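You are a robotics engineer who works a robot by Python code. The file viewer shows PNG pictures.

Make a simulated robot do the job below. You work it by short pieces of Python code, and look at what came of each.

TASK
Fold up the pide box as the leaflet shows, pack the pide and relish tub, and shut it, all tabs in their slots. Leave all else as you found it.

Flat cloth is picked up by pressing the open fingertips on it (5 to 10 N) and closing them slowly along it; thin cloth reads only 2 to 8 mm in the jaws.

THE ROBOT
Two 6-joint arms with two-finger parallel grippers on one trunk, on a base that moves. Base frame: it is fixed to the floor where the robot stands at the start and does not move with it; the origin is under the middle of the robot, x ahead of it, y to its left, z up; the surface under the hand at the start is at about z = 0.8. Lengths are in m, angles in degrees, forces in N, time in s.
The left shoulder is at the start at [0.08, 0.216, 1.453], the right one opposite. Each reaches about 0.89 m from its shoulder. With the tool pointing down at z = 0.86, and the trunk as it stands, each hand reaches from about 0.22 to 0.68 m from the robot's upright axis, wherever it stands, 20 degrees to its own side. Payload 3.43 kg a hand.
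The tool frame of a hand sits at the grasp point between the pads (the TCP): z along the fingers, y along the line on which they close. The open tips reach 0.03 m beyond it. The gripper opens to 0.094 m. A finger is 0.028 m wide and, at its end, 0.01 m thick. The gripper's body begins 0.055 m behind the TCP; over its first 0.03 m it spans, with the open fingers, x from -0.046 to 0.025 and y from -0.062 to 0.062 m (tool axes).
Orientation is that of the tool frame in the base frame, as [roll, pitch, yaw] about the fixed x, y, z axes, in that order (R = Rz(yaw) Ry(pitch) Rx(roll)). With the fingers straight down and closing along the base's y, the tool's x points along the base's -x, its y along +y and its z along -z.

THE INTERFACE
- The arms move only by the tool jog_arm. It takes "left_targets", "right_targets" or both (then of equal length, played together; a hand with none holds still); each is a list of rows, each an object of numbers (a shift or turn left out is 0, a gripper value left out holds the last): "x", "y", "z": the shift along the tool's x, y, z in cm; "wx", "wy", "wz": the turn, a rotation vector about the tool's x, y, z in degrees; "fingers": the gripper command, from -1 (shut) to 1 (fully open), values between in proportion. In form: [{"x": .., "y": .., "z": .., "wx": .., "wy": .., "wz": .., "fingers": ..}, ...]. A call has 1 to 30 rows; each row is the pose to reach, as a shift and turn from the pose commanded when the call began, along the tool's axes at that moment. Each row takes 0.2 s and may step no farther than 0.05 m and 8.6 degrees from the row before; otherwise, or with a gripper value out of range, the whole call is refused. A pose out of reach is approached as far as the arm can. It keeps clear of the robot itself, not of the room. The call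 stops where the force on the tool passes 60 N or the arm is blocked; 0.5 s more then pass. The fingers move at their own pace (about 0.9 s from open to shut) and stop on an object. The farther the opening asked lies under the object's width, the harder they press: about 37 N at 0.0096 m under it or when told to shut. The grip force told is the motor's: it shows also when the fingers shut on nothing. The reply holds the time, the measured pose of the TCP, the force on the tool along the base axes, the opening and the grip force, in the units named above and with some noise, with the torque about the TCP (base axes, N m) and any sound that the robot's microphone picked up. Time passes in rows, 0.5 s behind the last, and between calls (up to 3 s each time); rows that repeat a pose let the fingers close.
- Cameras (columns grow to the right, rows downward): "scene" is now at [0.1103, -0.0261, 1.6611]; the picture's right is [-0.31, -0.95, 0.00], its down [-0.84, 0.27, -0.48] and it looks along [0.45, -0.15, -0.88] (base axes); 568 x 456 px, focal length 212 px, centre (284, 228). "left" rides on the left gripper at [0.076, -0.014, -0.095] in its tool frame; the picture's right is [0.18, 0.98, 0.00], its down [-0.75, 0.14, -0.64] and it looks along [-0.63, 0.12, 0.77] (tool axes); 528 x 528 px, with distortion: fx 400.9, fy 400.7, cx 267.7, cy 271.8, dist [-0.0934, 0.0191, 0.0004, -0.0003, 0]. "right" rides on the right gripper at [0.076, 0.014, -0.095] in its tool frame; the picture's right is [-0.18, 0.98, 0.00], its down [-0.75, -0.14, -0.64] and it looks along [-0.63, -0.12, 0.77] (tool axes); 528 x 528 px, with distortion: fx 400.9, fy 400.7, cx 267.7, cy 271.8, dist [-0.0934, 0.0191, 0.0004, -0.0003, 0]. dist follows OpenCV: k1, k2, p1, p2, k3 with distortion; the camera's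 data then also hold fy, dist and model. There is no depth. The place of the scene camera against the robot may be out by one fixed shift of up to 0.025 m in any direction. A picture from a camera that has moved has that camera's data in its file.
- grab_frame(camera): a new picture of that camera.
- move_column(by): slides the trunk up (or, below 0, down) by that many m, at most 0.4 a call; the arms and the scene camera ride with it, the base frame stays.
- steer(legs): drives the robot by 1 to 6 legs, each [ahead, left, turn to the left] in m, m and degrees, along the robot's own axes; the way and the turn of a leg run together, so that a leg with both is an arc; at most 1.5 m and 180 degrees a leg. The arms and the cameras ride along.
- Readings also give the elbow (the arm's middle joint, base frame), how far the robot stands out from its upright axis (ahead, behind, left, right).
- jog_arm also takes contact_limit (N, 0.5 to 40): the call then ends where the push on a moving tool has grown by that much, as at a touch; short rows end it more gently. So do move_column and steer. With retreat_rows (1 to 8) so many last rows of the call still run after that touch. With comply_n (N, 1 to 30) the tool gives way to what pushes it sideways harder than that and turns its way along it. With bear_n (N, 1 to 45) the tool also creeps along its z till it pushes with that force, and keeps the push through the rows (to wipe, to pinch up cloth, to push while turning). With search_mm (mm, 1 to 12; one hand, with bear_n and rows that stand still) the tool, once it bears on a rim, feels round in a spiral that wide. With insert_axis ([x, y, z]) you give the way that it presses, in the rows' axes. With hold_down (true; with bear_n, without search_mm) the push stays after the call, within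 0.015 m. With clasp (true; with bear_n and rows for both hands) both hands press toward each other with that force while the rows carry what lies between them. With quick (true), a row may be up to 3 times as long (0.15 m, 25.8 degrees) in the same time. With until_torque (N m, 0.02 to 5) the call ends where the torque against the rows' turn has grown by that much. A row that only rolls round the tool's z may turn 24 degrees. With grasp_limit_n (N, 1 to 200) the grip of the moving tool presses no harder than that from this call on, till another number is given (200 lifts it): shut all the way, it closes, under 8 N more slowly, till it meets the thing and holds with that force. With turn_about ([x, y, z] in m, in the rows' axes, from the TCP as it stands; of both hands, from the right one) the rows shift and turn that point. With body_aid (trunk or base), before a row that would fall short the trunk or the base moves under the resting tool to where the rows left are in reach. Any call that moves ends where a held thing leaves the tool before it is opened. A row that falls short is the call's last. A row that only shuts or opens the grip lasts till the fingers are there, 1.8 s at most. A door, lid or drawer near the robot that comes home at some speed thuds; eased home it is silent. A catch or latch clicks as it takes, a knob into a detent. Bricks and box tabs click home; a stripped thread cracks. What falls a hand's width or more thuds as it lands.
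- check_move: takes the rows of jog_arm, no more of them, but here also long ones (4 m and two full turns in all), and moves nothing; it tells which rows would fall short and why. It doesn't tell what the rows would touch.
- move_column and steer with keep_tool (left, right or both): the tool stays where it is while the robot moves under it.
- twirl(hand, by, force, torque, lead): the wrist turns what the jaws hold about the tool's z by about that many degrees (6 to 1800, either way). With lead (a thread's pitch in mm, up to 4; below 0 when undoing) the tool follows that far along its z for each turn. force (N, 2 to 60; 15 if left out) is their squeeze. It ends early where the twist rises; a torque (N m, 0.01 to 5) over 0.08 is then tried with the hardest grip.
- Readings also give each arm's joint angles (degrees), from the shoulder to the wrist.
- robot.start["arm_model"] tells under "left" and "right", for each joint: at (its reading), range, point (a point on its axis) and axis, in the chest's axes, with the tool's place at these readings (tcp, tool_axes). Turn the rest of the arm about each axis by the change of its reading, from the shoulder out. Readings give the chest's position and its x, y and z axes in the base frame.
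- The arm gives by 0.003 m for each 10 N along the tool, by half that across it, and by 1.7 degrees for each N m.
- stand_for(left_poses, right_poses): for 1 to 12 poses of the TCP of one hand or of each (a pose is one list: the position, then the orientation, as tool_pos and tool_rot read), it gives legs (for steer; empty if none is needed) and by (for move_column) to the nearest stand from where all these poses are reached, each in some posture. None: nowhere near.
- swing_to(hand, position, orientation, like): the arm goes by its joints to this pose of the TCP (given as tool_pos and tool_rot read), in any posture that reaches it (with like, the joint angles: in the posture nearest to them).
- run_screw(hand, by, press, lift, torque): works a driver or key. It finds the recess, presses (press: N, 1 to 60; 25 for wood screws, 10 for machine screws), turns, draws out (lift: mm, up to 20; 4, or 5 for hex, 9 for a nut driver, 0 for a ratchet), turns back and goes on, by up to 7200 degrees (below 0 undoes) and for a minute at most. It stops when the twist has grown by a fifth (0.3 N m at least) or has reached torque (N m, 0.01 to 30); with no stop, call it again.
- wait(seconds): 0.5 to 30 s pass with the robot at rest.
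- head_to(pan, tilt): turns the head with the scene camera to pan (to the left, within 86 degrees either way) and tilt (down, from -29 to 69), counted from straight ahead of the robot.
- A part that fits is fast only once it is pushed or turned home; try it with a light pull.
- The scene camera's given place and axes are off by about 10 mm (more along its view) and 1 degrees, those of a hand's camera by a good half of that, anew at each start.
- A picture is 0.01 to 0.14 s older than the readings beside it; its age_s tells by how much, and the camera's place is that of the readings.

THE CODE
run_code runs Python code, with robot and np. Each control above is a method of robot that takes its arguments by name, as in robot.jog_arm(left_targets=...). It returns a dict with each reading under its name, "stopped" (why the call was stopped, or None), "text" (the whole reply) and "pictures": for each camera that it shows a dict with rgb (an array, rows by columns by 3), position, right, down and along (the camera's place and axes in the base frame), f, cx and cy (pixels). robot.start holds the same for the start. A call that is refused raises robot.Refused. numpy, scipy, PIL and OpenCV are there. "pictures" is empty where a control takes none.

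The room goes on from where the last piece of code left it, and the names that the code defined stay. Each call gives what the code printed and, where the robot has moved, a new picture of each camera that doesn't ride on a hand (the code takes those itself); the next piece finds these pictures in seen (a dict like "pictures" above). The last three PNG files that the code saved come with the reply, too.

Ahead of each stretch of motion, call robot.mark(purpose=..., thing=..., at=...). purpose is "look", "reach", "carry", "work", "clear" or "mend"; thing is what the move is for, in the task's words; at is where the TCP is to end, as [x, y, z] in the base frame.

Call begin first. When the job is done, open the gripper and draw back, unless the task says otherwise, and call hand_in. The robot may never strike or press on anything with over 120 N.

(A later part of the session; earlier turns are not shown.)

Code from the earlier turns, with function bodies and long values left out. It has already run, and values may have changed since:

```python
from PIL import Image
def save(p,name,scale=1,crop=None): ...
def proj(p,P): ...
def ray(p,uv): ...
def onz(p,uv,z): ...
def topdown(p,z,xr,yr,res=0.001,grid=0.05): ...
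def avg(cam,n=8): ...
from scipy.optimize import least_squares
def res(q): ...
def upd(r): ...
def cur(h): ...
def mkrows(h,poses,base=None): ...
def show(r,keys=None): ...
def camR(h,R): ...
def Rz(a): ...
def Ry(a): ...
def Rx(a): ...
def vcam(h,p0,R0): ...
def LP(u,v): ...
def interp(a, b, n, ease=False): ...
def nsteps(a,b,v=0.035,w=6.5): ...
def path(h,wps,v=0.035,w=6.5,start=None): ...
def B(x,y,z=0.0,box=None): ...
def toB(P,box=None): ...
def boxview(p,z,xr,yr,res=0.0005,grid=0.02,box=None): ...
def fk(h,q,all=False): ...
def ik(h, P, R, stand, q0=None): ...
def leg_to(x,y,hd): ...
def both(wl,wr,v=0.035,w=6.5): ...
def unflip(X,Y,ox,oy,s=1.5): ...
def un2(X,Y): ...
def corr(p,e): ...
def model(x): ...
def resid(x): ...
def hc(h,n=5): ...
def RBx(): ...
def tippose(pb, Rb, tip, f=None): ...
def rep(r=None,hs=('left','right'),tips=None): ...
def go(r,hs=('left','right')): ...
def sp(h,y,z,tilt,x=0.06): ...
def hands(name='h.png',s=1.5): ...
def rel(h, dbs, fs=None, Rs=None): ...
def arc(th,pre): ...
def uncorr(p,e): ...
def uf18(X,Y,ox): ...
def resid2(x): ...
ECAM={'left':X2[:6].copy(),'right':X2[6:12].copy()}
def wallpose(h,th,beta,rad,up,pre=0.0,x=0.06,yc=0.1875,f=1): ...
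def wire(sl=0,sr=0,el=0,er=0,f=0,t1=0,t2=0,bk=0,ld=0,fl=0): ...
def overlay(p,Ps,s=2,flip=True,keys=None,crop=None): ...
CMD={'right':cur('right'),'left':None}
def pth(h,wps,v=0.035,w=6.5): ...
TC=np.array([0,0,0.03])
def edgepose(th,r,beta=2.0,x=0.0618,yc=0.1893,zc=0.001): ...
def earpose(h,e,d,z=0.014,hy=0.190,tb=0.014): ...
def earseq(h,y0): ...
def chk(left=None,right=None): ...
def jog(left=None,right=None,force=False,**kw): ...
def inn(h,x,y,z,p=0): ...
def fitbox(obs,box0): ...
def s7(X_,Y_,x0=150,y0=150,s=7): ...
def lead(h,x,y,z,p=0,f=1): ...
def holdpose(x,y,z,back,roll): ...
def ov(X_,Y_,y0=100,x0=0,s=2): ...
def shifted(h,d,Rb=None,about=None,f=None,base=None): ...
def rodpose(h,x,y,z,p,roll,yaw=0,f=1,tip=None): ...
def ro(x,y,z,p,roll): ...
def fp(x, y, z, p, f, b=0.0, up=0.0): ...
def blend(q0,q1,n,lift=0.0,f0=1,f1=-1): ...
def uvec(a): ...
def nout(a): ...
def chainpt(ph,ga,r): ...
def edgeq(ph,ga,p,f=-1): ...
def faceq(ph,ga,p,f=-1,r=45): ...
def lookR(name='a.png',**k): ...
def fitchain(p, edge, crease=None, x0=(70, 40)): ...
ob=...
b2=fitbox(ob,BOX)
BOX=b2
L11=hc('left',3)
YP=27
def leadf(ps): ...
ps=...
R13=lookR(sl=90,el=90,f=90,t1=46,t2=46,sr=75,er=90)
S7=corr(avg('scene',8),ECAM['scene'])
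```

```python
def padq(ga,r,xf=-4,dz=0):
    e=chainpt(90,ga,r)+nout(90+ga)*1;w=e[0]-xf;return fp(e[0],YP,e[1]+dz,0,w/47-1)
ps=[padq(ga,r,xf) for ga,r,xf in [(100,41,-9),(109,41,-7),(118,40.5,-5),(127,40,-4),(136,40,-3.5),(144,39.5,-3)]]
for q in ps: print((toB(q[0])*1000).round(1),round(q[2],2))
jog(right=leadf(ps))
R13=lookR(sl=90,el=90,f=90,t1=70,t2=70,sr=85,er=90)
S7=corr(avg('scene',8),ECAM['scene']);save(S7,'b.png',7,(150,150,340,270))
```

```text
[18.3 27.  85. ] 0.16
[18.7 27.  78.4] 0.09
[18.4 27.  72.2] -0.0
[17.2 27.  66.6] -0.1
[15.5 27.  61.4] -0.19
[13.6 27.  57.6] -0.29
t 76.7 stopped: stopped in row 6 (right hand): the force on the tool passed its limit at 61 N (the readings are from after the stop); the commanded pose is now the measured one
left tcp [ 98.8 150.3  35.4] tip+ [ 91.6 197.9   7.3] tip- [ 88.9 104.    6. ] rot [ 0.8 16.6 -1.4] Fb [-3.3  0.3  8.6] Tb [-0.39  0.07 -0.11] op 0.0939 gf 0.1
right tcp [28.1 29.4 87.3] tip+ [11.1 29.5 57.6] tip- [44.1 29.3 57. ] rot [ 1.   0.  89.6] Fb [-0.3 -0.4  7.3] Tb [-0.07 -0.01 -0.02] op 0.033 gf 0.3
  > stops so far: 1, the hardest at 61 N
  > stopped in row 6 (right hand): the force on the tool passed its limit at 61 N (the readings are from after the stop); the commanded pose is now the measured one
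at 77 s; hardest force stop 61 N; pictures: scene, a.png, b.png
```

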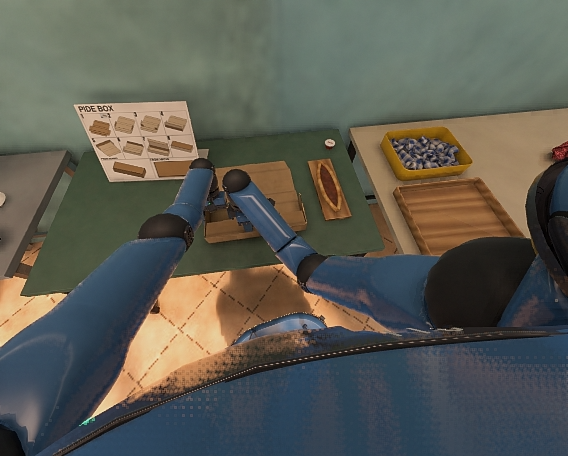

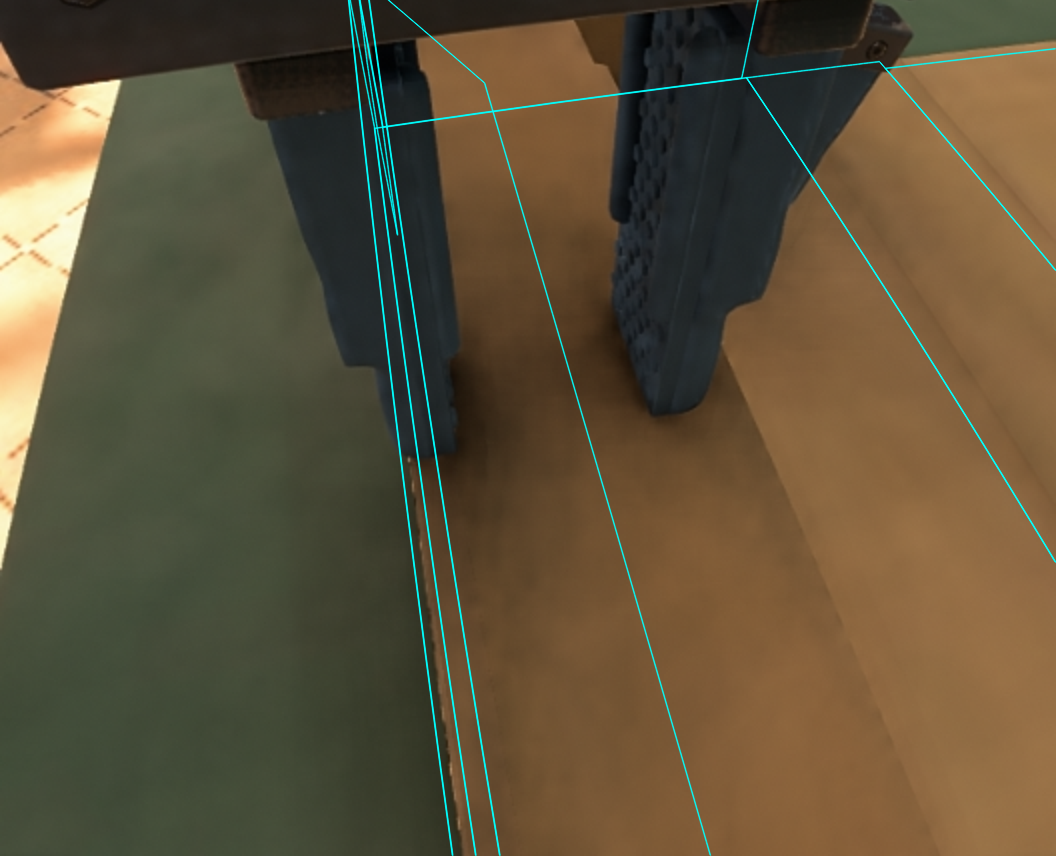

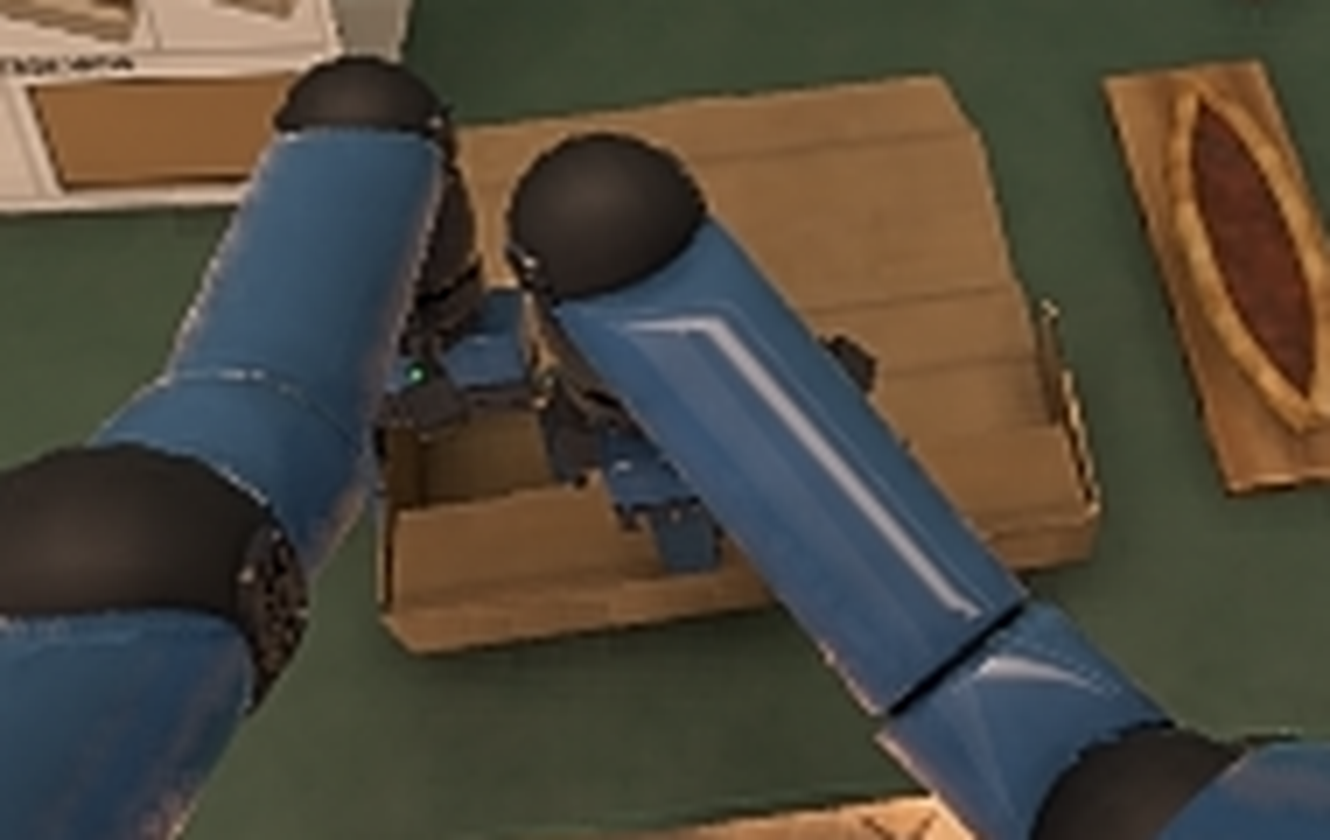

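```python
S7=corr(avg('scene',12),ECAM['scene']);R13=hc('right',5);L11=hc('left',5)
ob=[(S7,s7(939,75),(0.3841,-0.1648,0.002),0.4),(S7,s7(1017,284),(0.1985,-0.1875,0.002),0.5),(S7,s7(415,654),(0,0.1885,0.0),0.6),(S7,s7(1092,558),(0,-0.1885,0.0),0.6)]
b2=fitbox(ob,BOX);print(toB(b2['o'])*1000,b2['a']-BOX['a'])
BOX=b2;rep()
k=wire(sl=90,el=90,f=90,t1=48,t2=48,sr=90,er=90)
Image.fromarray(np.hstack([overlay(L11,[k],crop=(0,100,528,528)),overlay(R13,[k],crop=(0,100,528,528))])).save('a.png')
Image.fromarray(overlay(S7,[k],s=7,flip=False,crop=(150,150,340,270))).save('b.png')
Image.open('a.png').resize((1900,770)).save('a.png')
```

```text
[ 0.5434 -0.2352 14.3268] [-0.3  0.2  1.2 -0.4  0.   0.3 -0.9 -0. ]
[7.2945 2.1896 0.    ] 0.2268121215583534
left tcp [ 92.1 147.8  35.4] tip+ [ 85.1 195.4   7.3] tip- [ 82.  101.5   6. ] rot [ 0.8 16.6 -1.6] Fb [-3.3  0.3  8.6] Tb [-0.39  0.07 -0.11] op 0.0939 gf 0.1
right tcp [20.9 27.1 87.3] tip+ [ 3.9 27.3 57.6] tip- [36.9 27.  57. ] rot [ 1.   0.  89.4] Fb [-0.3 -0.4  7.3] Tb [-0.07 -0.01 -0.02] op 0.033 gf 0.3
at 77 s; pictures: b.png, a.png
```

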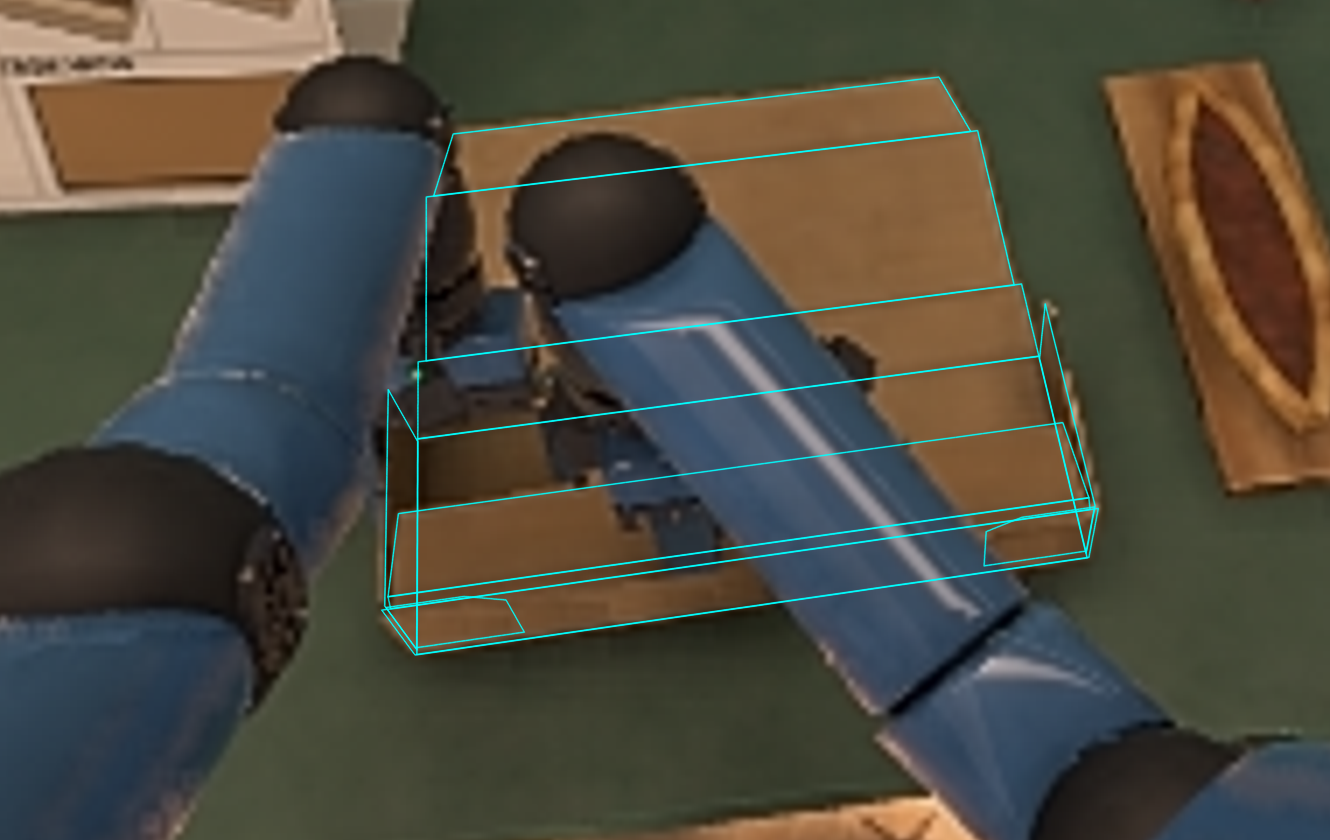

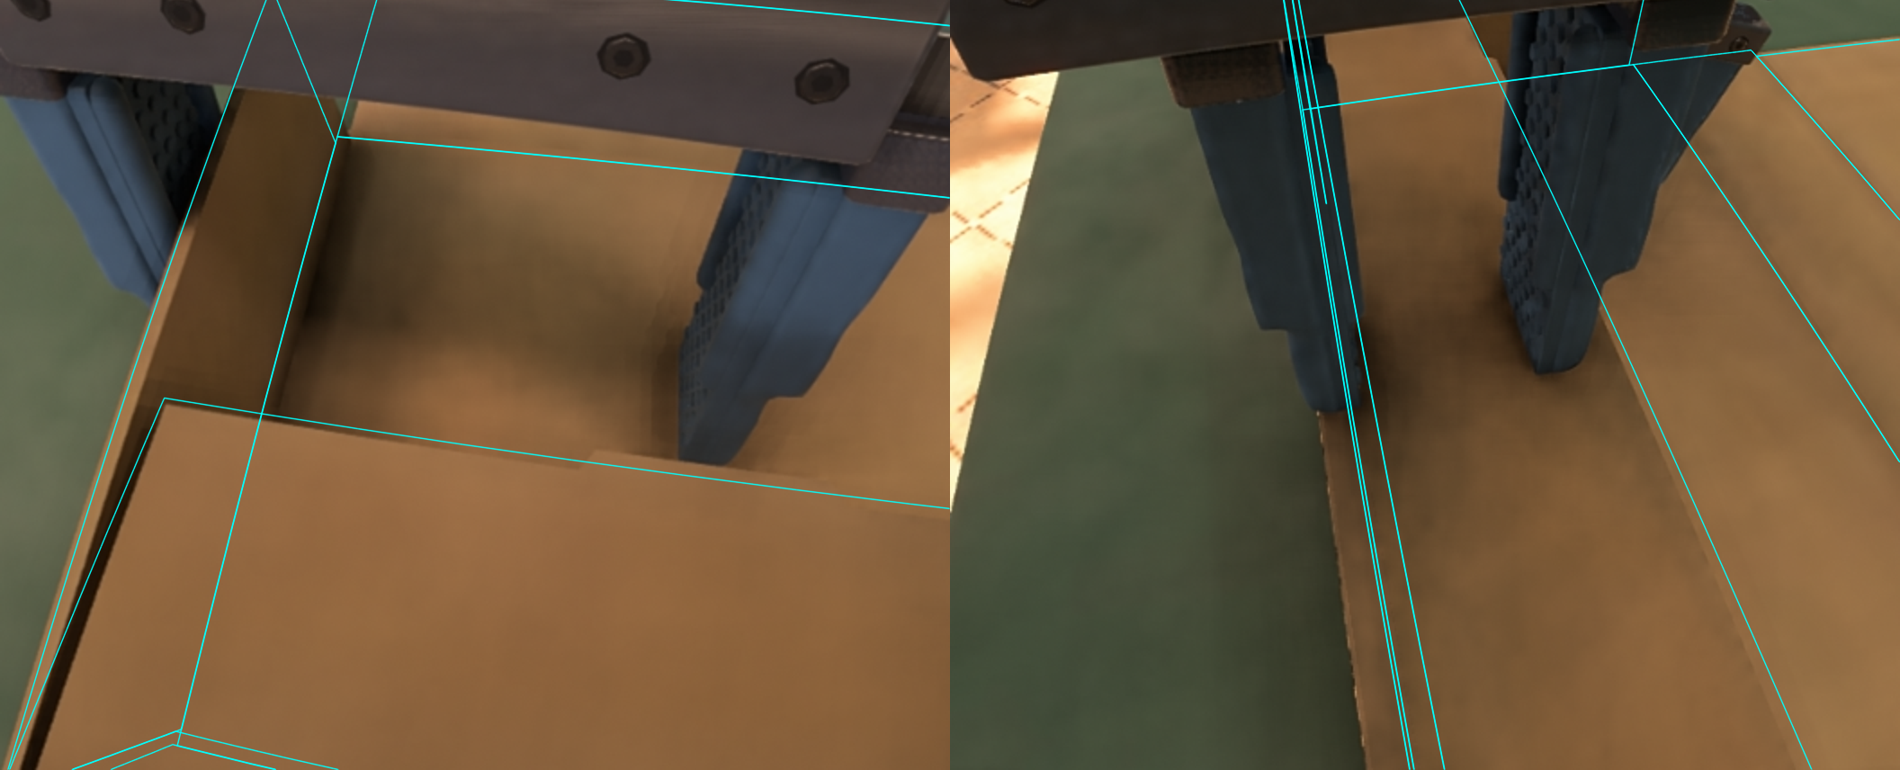

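```python
robot.mark(purpose='mend',thing='pide box inner wall',at=fp(38,YP,42,0,0.2)[0].tolist())
CMD['right']=cur('right');CMD['left']=cur('left')
def jaws(xr,xf,z,y=None): return fp(xr,YP if y is None else y,z,0,(xr-xf)/47-1)
jog(right=leadf([jaws(37,4,58.5),jaws(38,-2,59),jaws(39,-8,59),jaws(40,-14,58),jaws(41,-17,56)])+[jaws(41,-17,50),jaws(40,-17,44)])
R13=lookR(sl=90,el=90,f=87,t1=80,t2=30,sr=90,er=90)
```

```text
t 79.2 stopped: None
left tcp [ 88.3 146.   35.7] tip+ [ 81.2 193.9   8.2] tip- [ 78.8 100.1   5.6] rot [ 1.7 16.2 -1. ] Fb [2.  1.5 5.9] Tb [-0.25 -0.04  0.14] op 0.0939 gf 0.0
right tcp [11.  25.5 79.5] tip+ [-16.4  25.8  48.4] tip- [40.8 25.6 50.6] rot [-2.2 -0.3 89.8] Fb [ 0.2 -3.8 21.1] Tb [-0.2  -0.61 -0.01] op 0.0573 gf 0.6
  > stops so far: 1, the hardest at 61 N
at 79 s; pictures: scene, a.png
```

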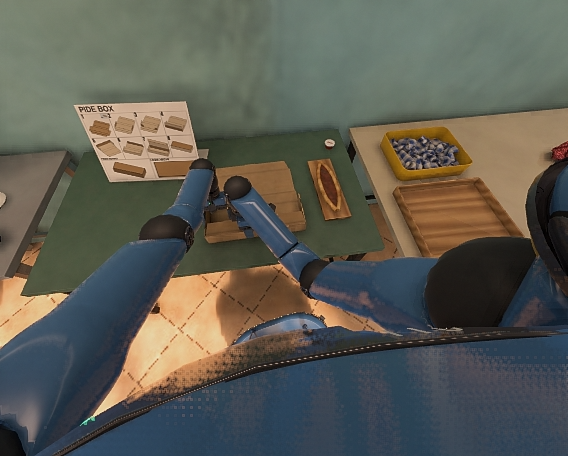

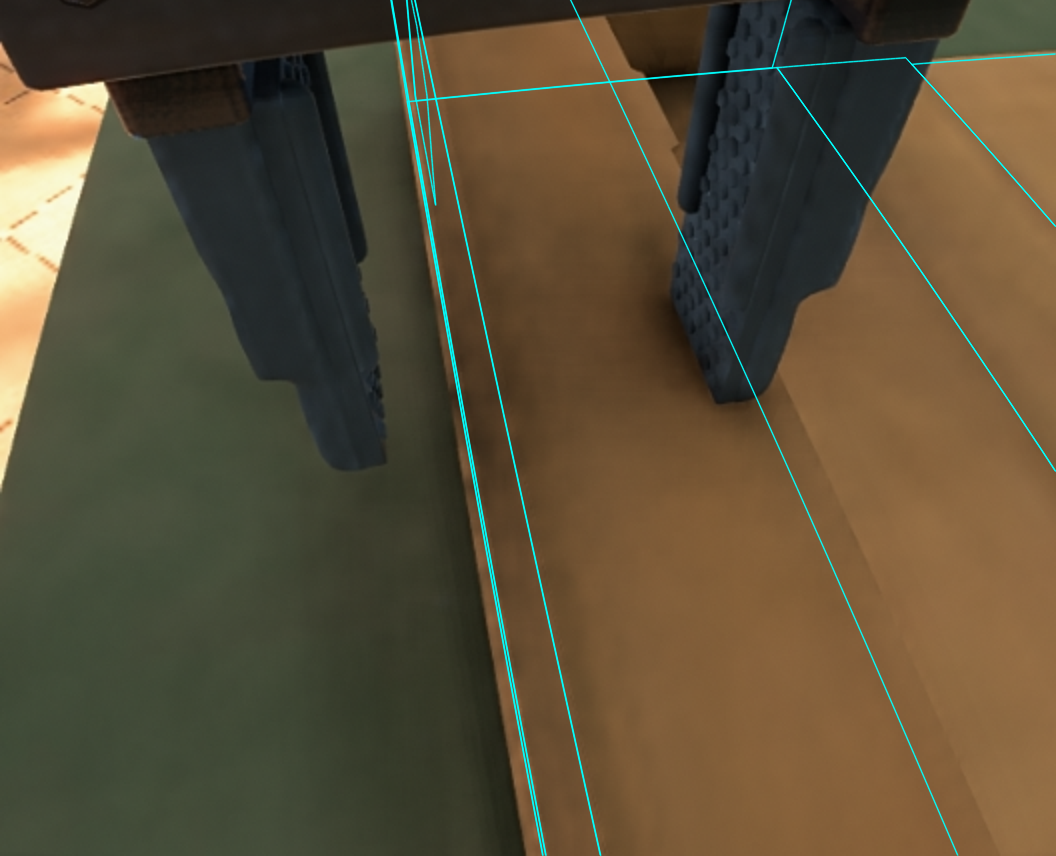

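```python
S7=corr(avg('scene',16),ECAM['scene']);R13=hc('right',5);L11=hc('left',5)
save(S7,'b.png',10,(190,170,325,255))
Image.fromarray(np.hstack([L11['rgb'][::-1,::-1],R13['rgb'][::-1,::-1]])[100:]).resize((1900,770),Image.LANCZOS).save('a.png')
```

```text
at 79 s; pictures: b.png, a.png
```

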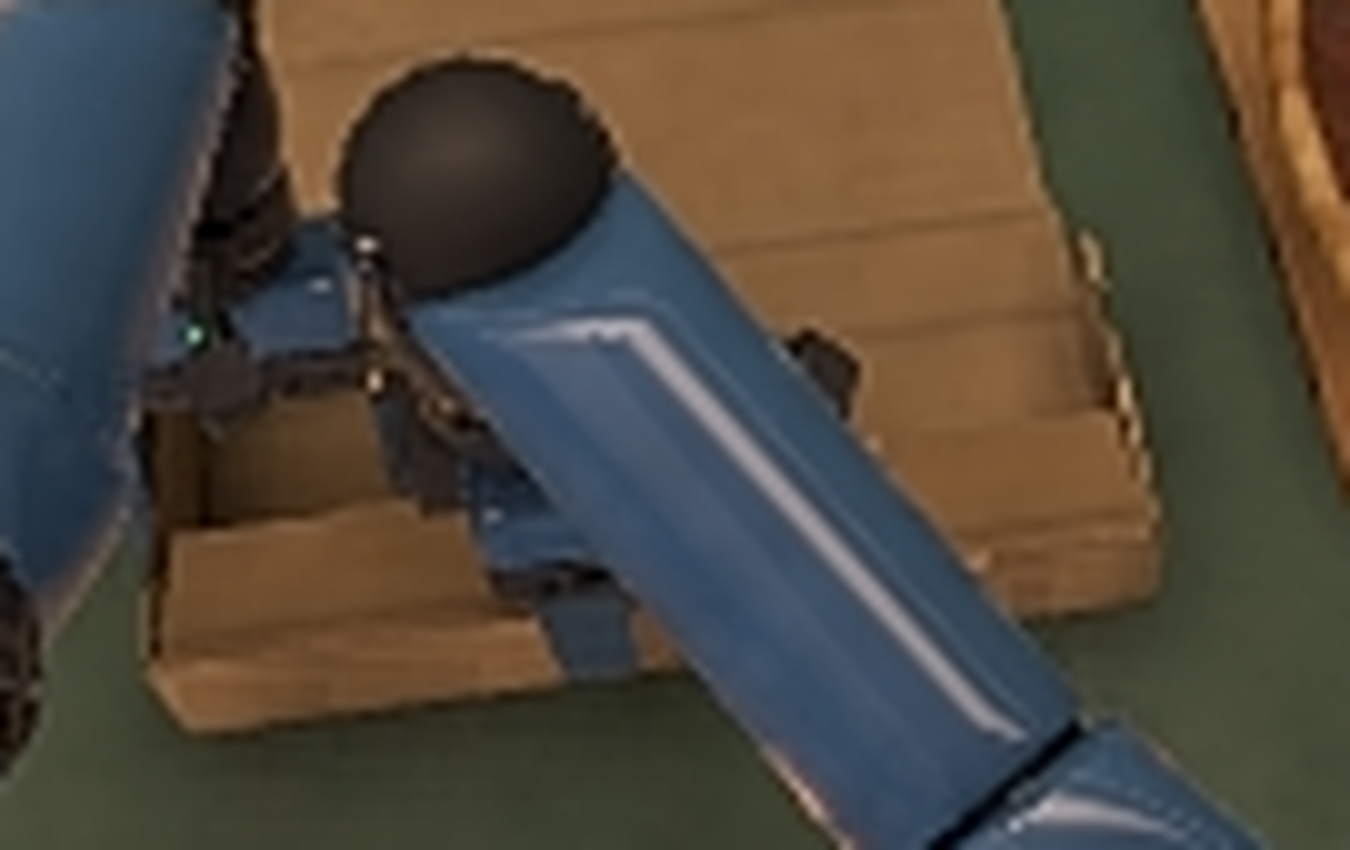

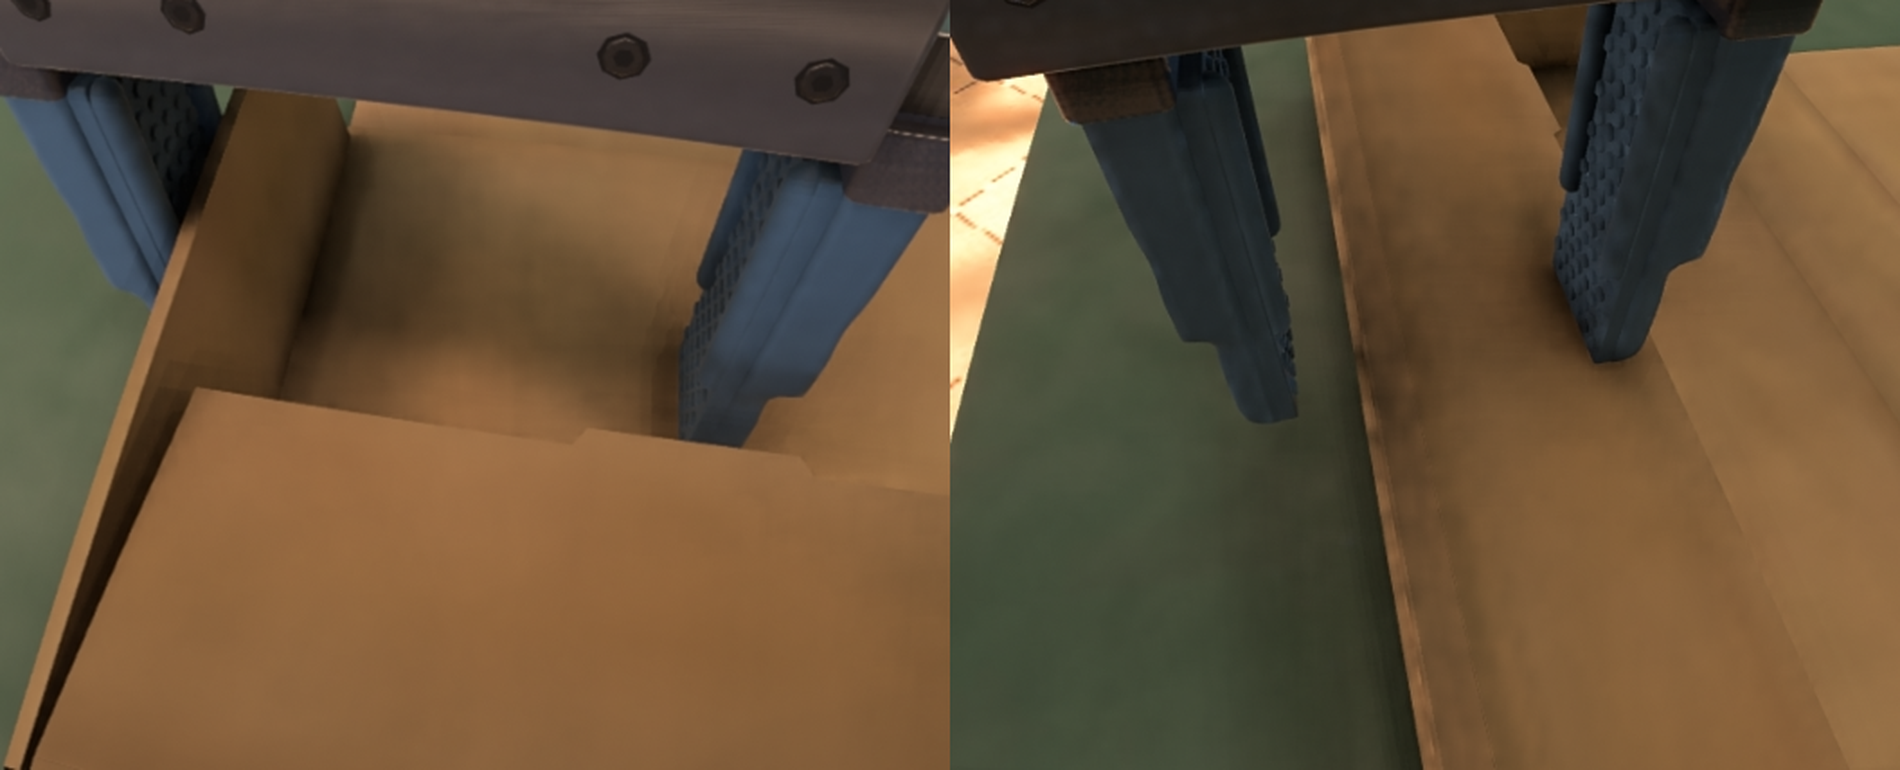

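```python
def h19(X_,Y_,ox=0): 
    s=1900/1056;return [527-((X_-ox+.5)/s-.5),527-(100+(Y_+.5)/s-.5)]
def s10(X_,Y_): return s7(X_,Y_,190,170,10)
ob=[(S7,s10(198,736),(0,0.1885,0.0),0.6),(S7,s10(1160,597),(0,-0.1885,0.0),0.6),(S7,s10(1052,208),(0.1985,-0.1875,0.002),0.5),(L11,h19(348,128),(0.141,0.1868,0.002),1.5),(L11,h19(282,398),(0.0875,0.1868,0.002),30)]
b2=fitbox(ob,BOX);print(toB(b2['o'])*1000,b2['a']-BOX['a']);BOX=b2;rep()
def xzline(p,uvs):
    d=RBx().inv().apply(ray(p,uvs));c=toB(p['position'])*1000
    return c[[0,2]],[round(float(np.degrees(np.arctan2(a[0],-a[2]))),2) for a in d],d
def inter(c1,a1,c2,a2):
    d1=np.array([np.sin(np.radians(a1)),-np.cos(np.radians(a1))]);d2=np.array([np.sin(np.radians(a2)),-np.cos(np.radians(a2))])
    t=np.linalg.solve(np.stack([d1,-d2],1),c2-c1);return c1+t[0]*d1
cl,al,dl=xzline(L11,[h19(196,388),h19(572,443),h19(815,477),h19(945,494)]);print(cl,al)
cr,ar,dr=xzline(R13,[h19(1495,15,950),h19(1518,62,950),h19(1655,345,950),h19(1845,765,950)]);print(cr,ar)
print('edge',inter(cl,np.mean(al[1:]),cr,np.mean(ar[:2])))
cr,ar,dr=xzline(R13,[h19(1306,40,950),h19(1355,355,950),h19(1424,768,950)]);print('front top',cr,ar,[cr[0]+np.tan(np.radians(a))*(cr[1]-57) for a in ar])
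c=toB(L11['position'])*1000;d=dl[0];print('corner',c+d*(181-c[1])/d[1])
print('tabs',[ (lambda d:(c+d*(48-c[2])/d[2]).round(1))(RBx().inv().apply(ray(L11,[h19(*q)]))[0]) for q in [(196,388),(572,443),(587,429),(802,457),(815,477)]])
k=wire(sl=90,el=90,f=90,t1=60,t2=45,sr=90,er=90)
Image.fromarray(overlay(S7,[k],s=10,flip=False,crop=(190,170,325,255))).save('b.png')
Image.fromarray(R13['rgb'][::-1,::-1]).crop((150,100,330,528)).resize((720,1712),Image.BICUBIC).rotate(90,expand=True).save('a.png')
```

```text
[ 0.5447 -0.2352 14.0723] [-0.7 -0.8 -1.  -0.2  1.6 -1.   0.1 -0.7 -0.3  1.5]
[ 1.2571 -0.3146  0.    ] -0.25455166319253664
left tcp [ 86.4 146.7  35.7] tip+ [ 79.1 194.6   8.2] tip- [ 77.1 100.7   5.6] rot [ 1.7 16.2 -0.8] Fb [2.  1.6 5.9] Tb [-0.25 -0.04  0.14] op 0.0939 gf 0.0
right tcp [ 9.7 25.9 79.5] tip+ [-17.8  26.   48.4] tip- [39.4 26.1 50.6] rot [-2.2 -0.3 90. ] Fb [ 0.2 -3.8 21.1] Tb [-0.19 -0.61 -0.01] op 0.0573 gf 0.6
[ 36.6129 155.6784] [11.34, 11.52, 11.44, 11.39]
[-10.9719 169.8412] [29.32, 29.2, 28.94, 28.67]
edge [59.0635 44.8352]
front top [-10.9719 169.8412] [2.77, 2.55, 2.45] [np.float64(-5.512226603222354), np.float64(-5.946441265968423), np.float64(-6.143761709151045)]
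corner [ 57.9096 181.      49.4534]
tabs [array([ 58.2, 181.8,  48. ]), array([ 58.6, 121.7,  48. ]), array([ 61. , 119.7,  48. ]), array([61.1, 88.3, 48. ]), array([58.4, 86.4, 48. ])]
at 79 s; pictures: b.png, a.png
```

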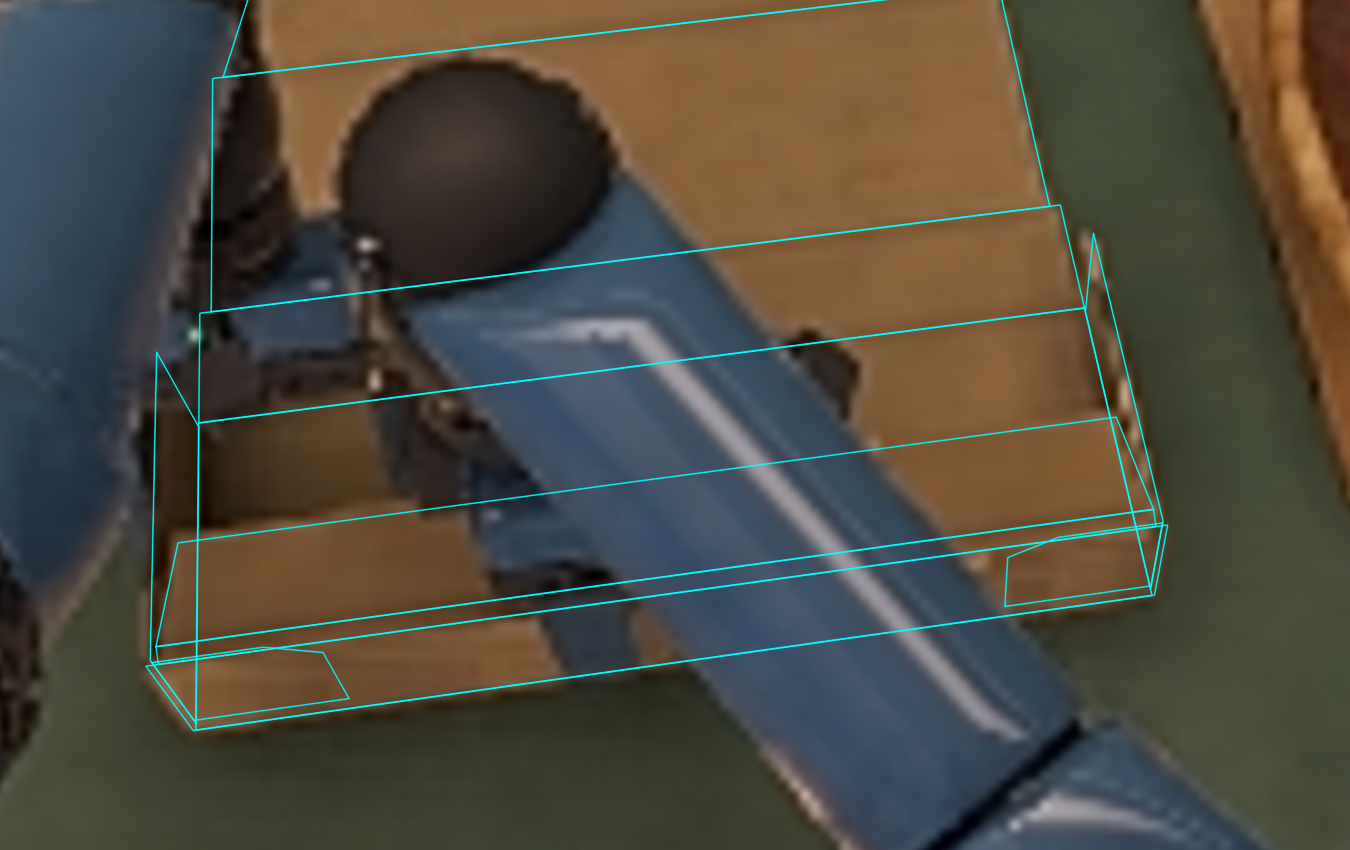

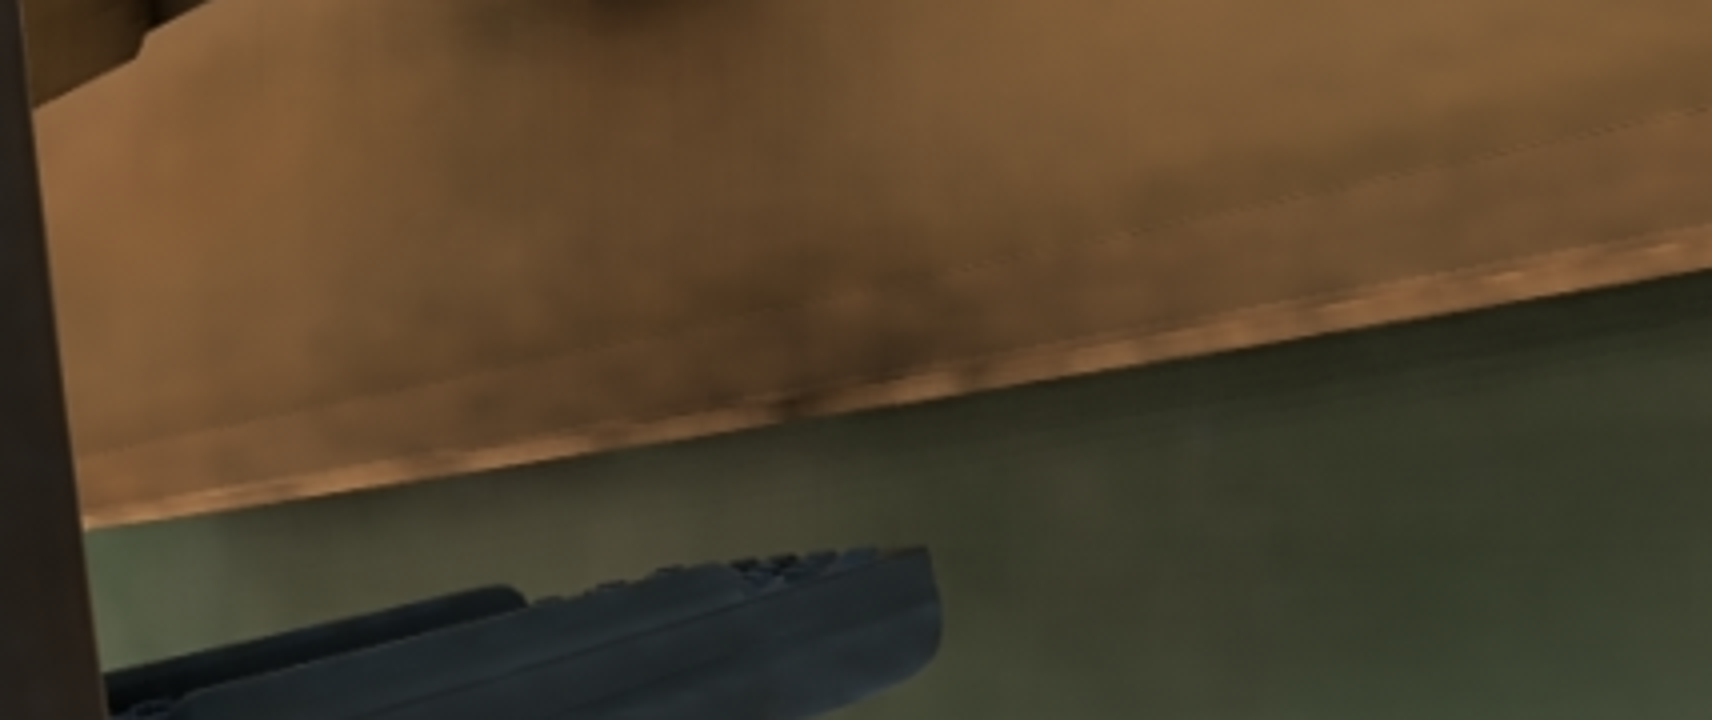

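```python
def jawsL(xr,xf,z,y=148):
    w=(xr-xf)/1000;return tippose((xr/1000,y/1000,z/1000),Rz(-90),np.array([0,w/2,0.03]),w/0.047-1)
robot.mark(purpose='mend',thing='pide box inner wall',at=jawsL(40,-18,57)[0].tolist())
CMD['left']=cur('left')
a1=shifted('left',(4,3,25),f=1);a2=shifted('left',(4,14,68),Ry(-8),TC,f=1)
mid=tippose((0.06,0.185,0.078),Rz(-50)*Ry(2),TC,0.6)
e=jawsL(40,-18,66)
pl=interp(CMD['left'],a1,1)+interp(a1,a2,2)+interp(a2,mid,7)+interp(mid,e,6)
pr=[jaws(40,-17,z,y=26) for z in [48,52,55]];pr+=[pr[-1]]*(len(pl)-len(pr))
jog(left=pl,right=pr)
L12=hc('left',3);Image.fromarray(overlay(L12,[wire(sl=90,el=90,f=87,t1=75,t2=20,sr=90,er=90)],crop=(0,100,528,528))).save('a.png')
```

```text
t 83.6 stopped: None
left tcp [  9.  146.8  96.3] tip+ [ 38.1 147.   66.2] tip- [-20.2 147.1  66.4] rot [ -0.2   0.5 -90.1] Fb [-0.5  0.1  0. ] Tb [ 0.01 -0.01  0.04] op 0.0583 gf 0.1
right tcp [11.  25.6 83.2] tip+ [-17.   25.8  52.8] tip- [39.9 25.8 53.7] rot [-0.9 -0.5 90. ] Fb [-0.7  1.4  5.7] Tb [ 0.02 -0.14  0.04] op 0.0569 gf 0.1
  > stops so far: 1, the hardest at 61 N
at 84 s; pictures: scene, a.png
```

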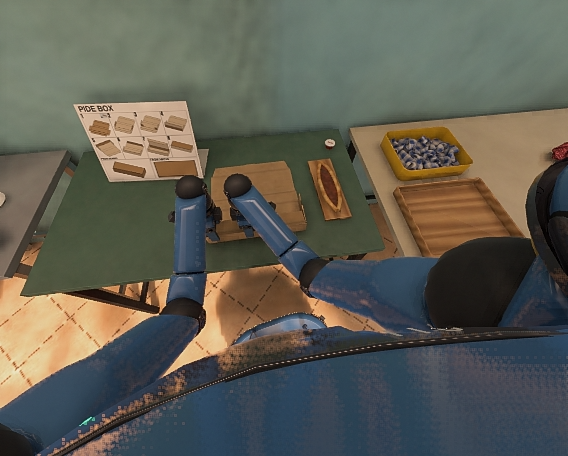

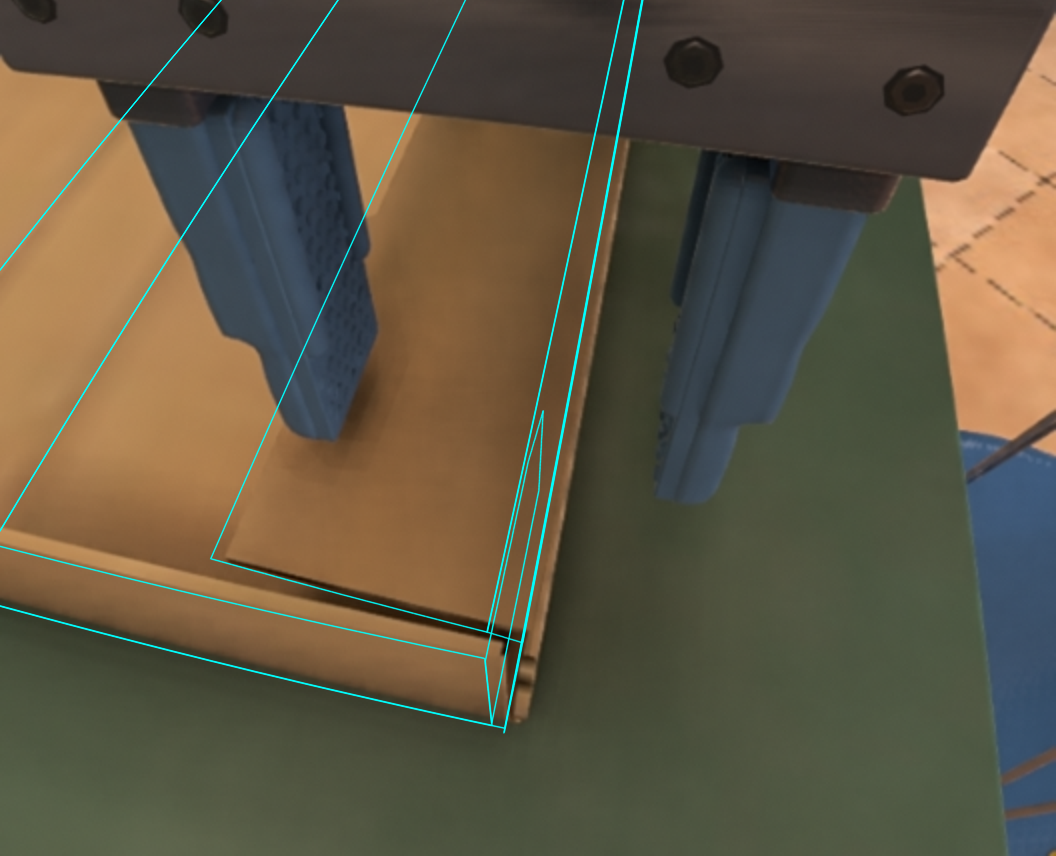

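```python
L12=hc('left',12)
im=Image.fromarray(L12['rgb'][::-1,::-1]).crop((190,370,300,480)).resize((1100,1100),Image.BICUBIC)
a=np.array(im).astype(float);a=np.clip((a/255)**0.7*300,0,255).astype(np.uint8);Image.fromarray(a).save('a.png')
Image.fromarray(boxview(L12,0.056,(-0.025,0.08),(0.1,0.21),res=0.0001,grid=0.005)).save('b.png')
print(toB(L12['position'])*1000)
```

```text
[ -9.6871 225.3228 197.5626]
at 84 s; pictures: a.png, b.png
```

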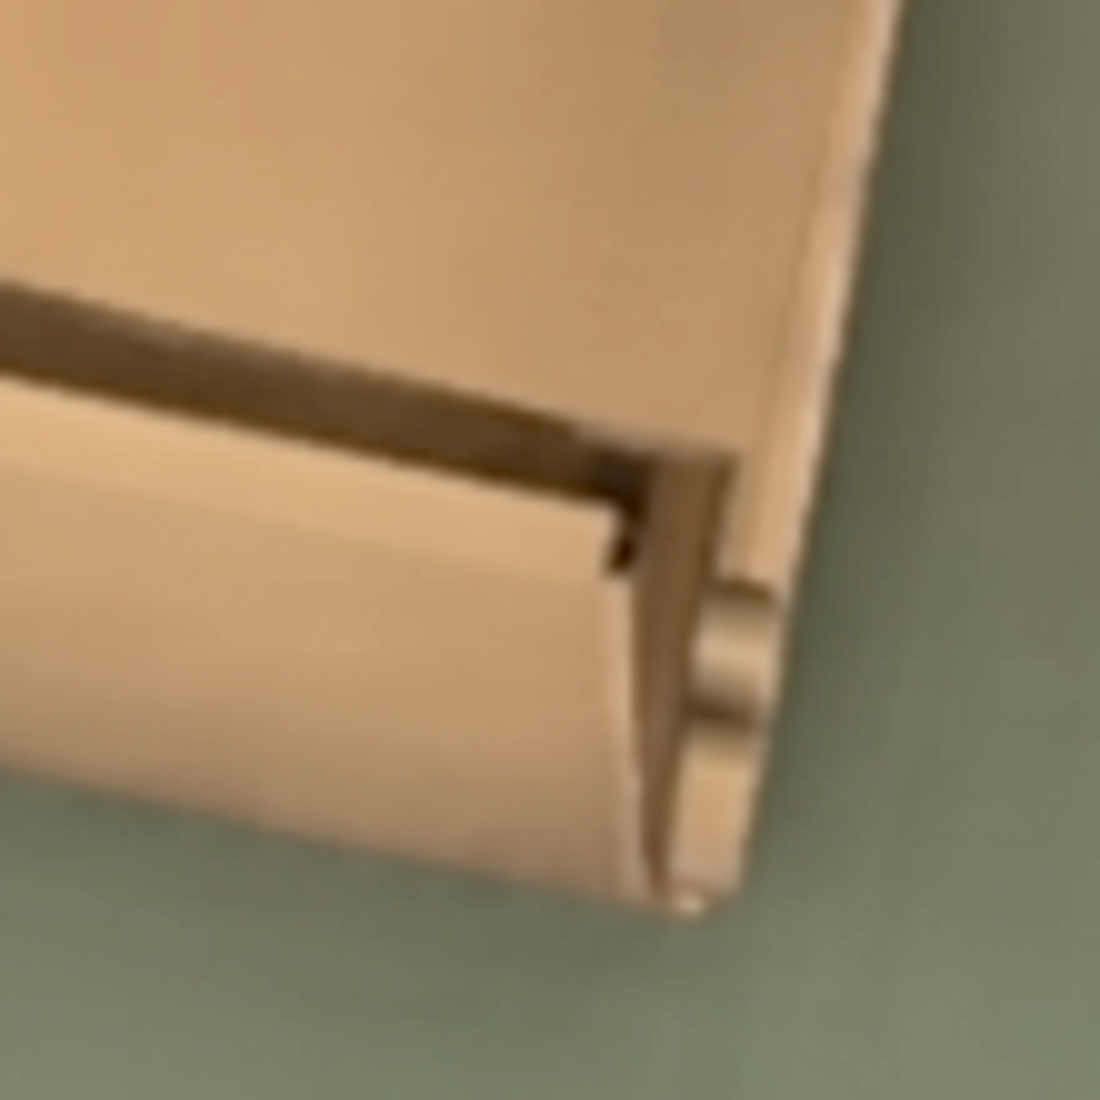

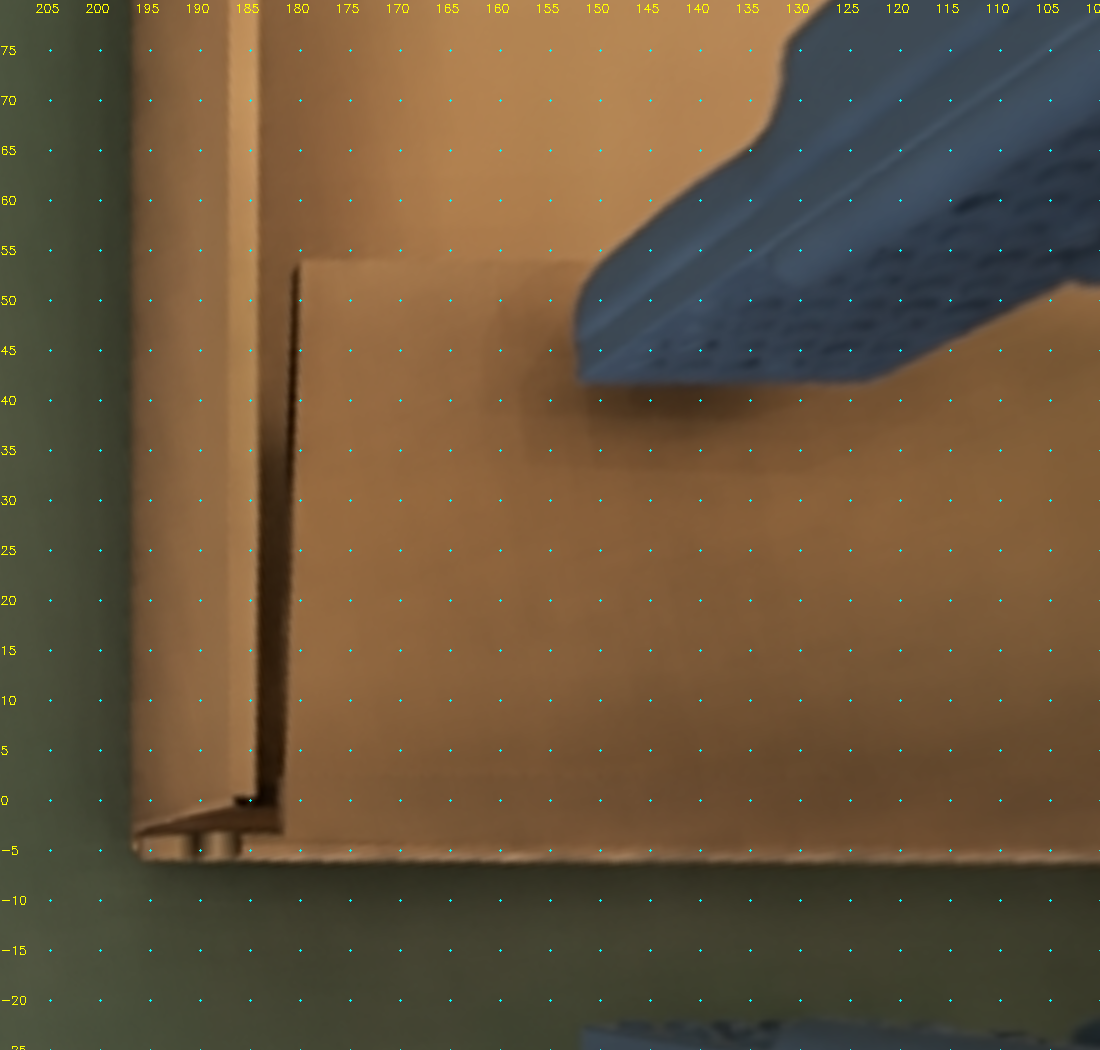

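```python
S8=corr(avg('scene',20),ECAM['scene'])
def crop(p,box,s): return np.array(Image.fromarray(p['rgb']).crop(box).resize(((box[2]-box[0])*s,(box[3]-box[1])*s),Image.BICUBIC))
bx=(275,180,320,240)
Image.fromarray(np.hstack([crop(S7,bx,16),crop(S8,bx,16)])).save('a.png')
print(S7['position'],S8['position'])
```

```text
[ 0.1841 -0.3678  1.5453] [ 0.1862 -0.366   1.545 ]
at 84 s; pictures: a.png
```

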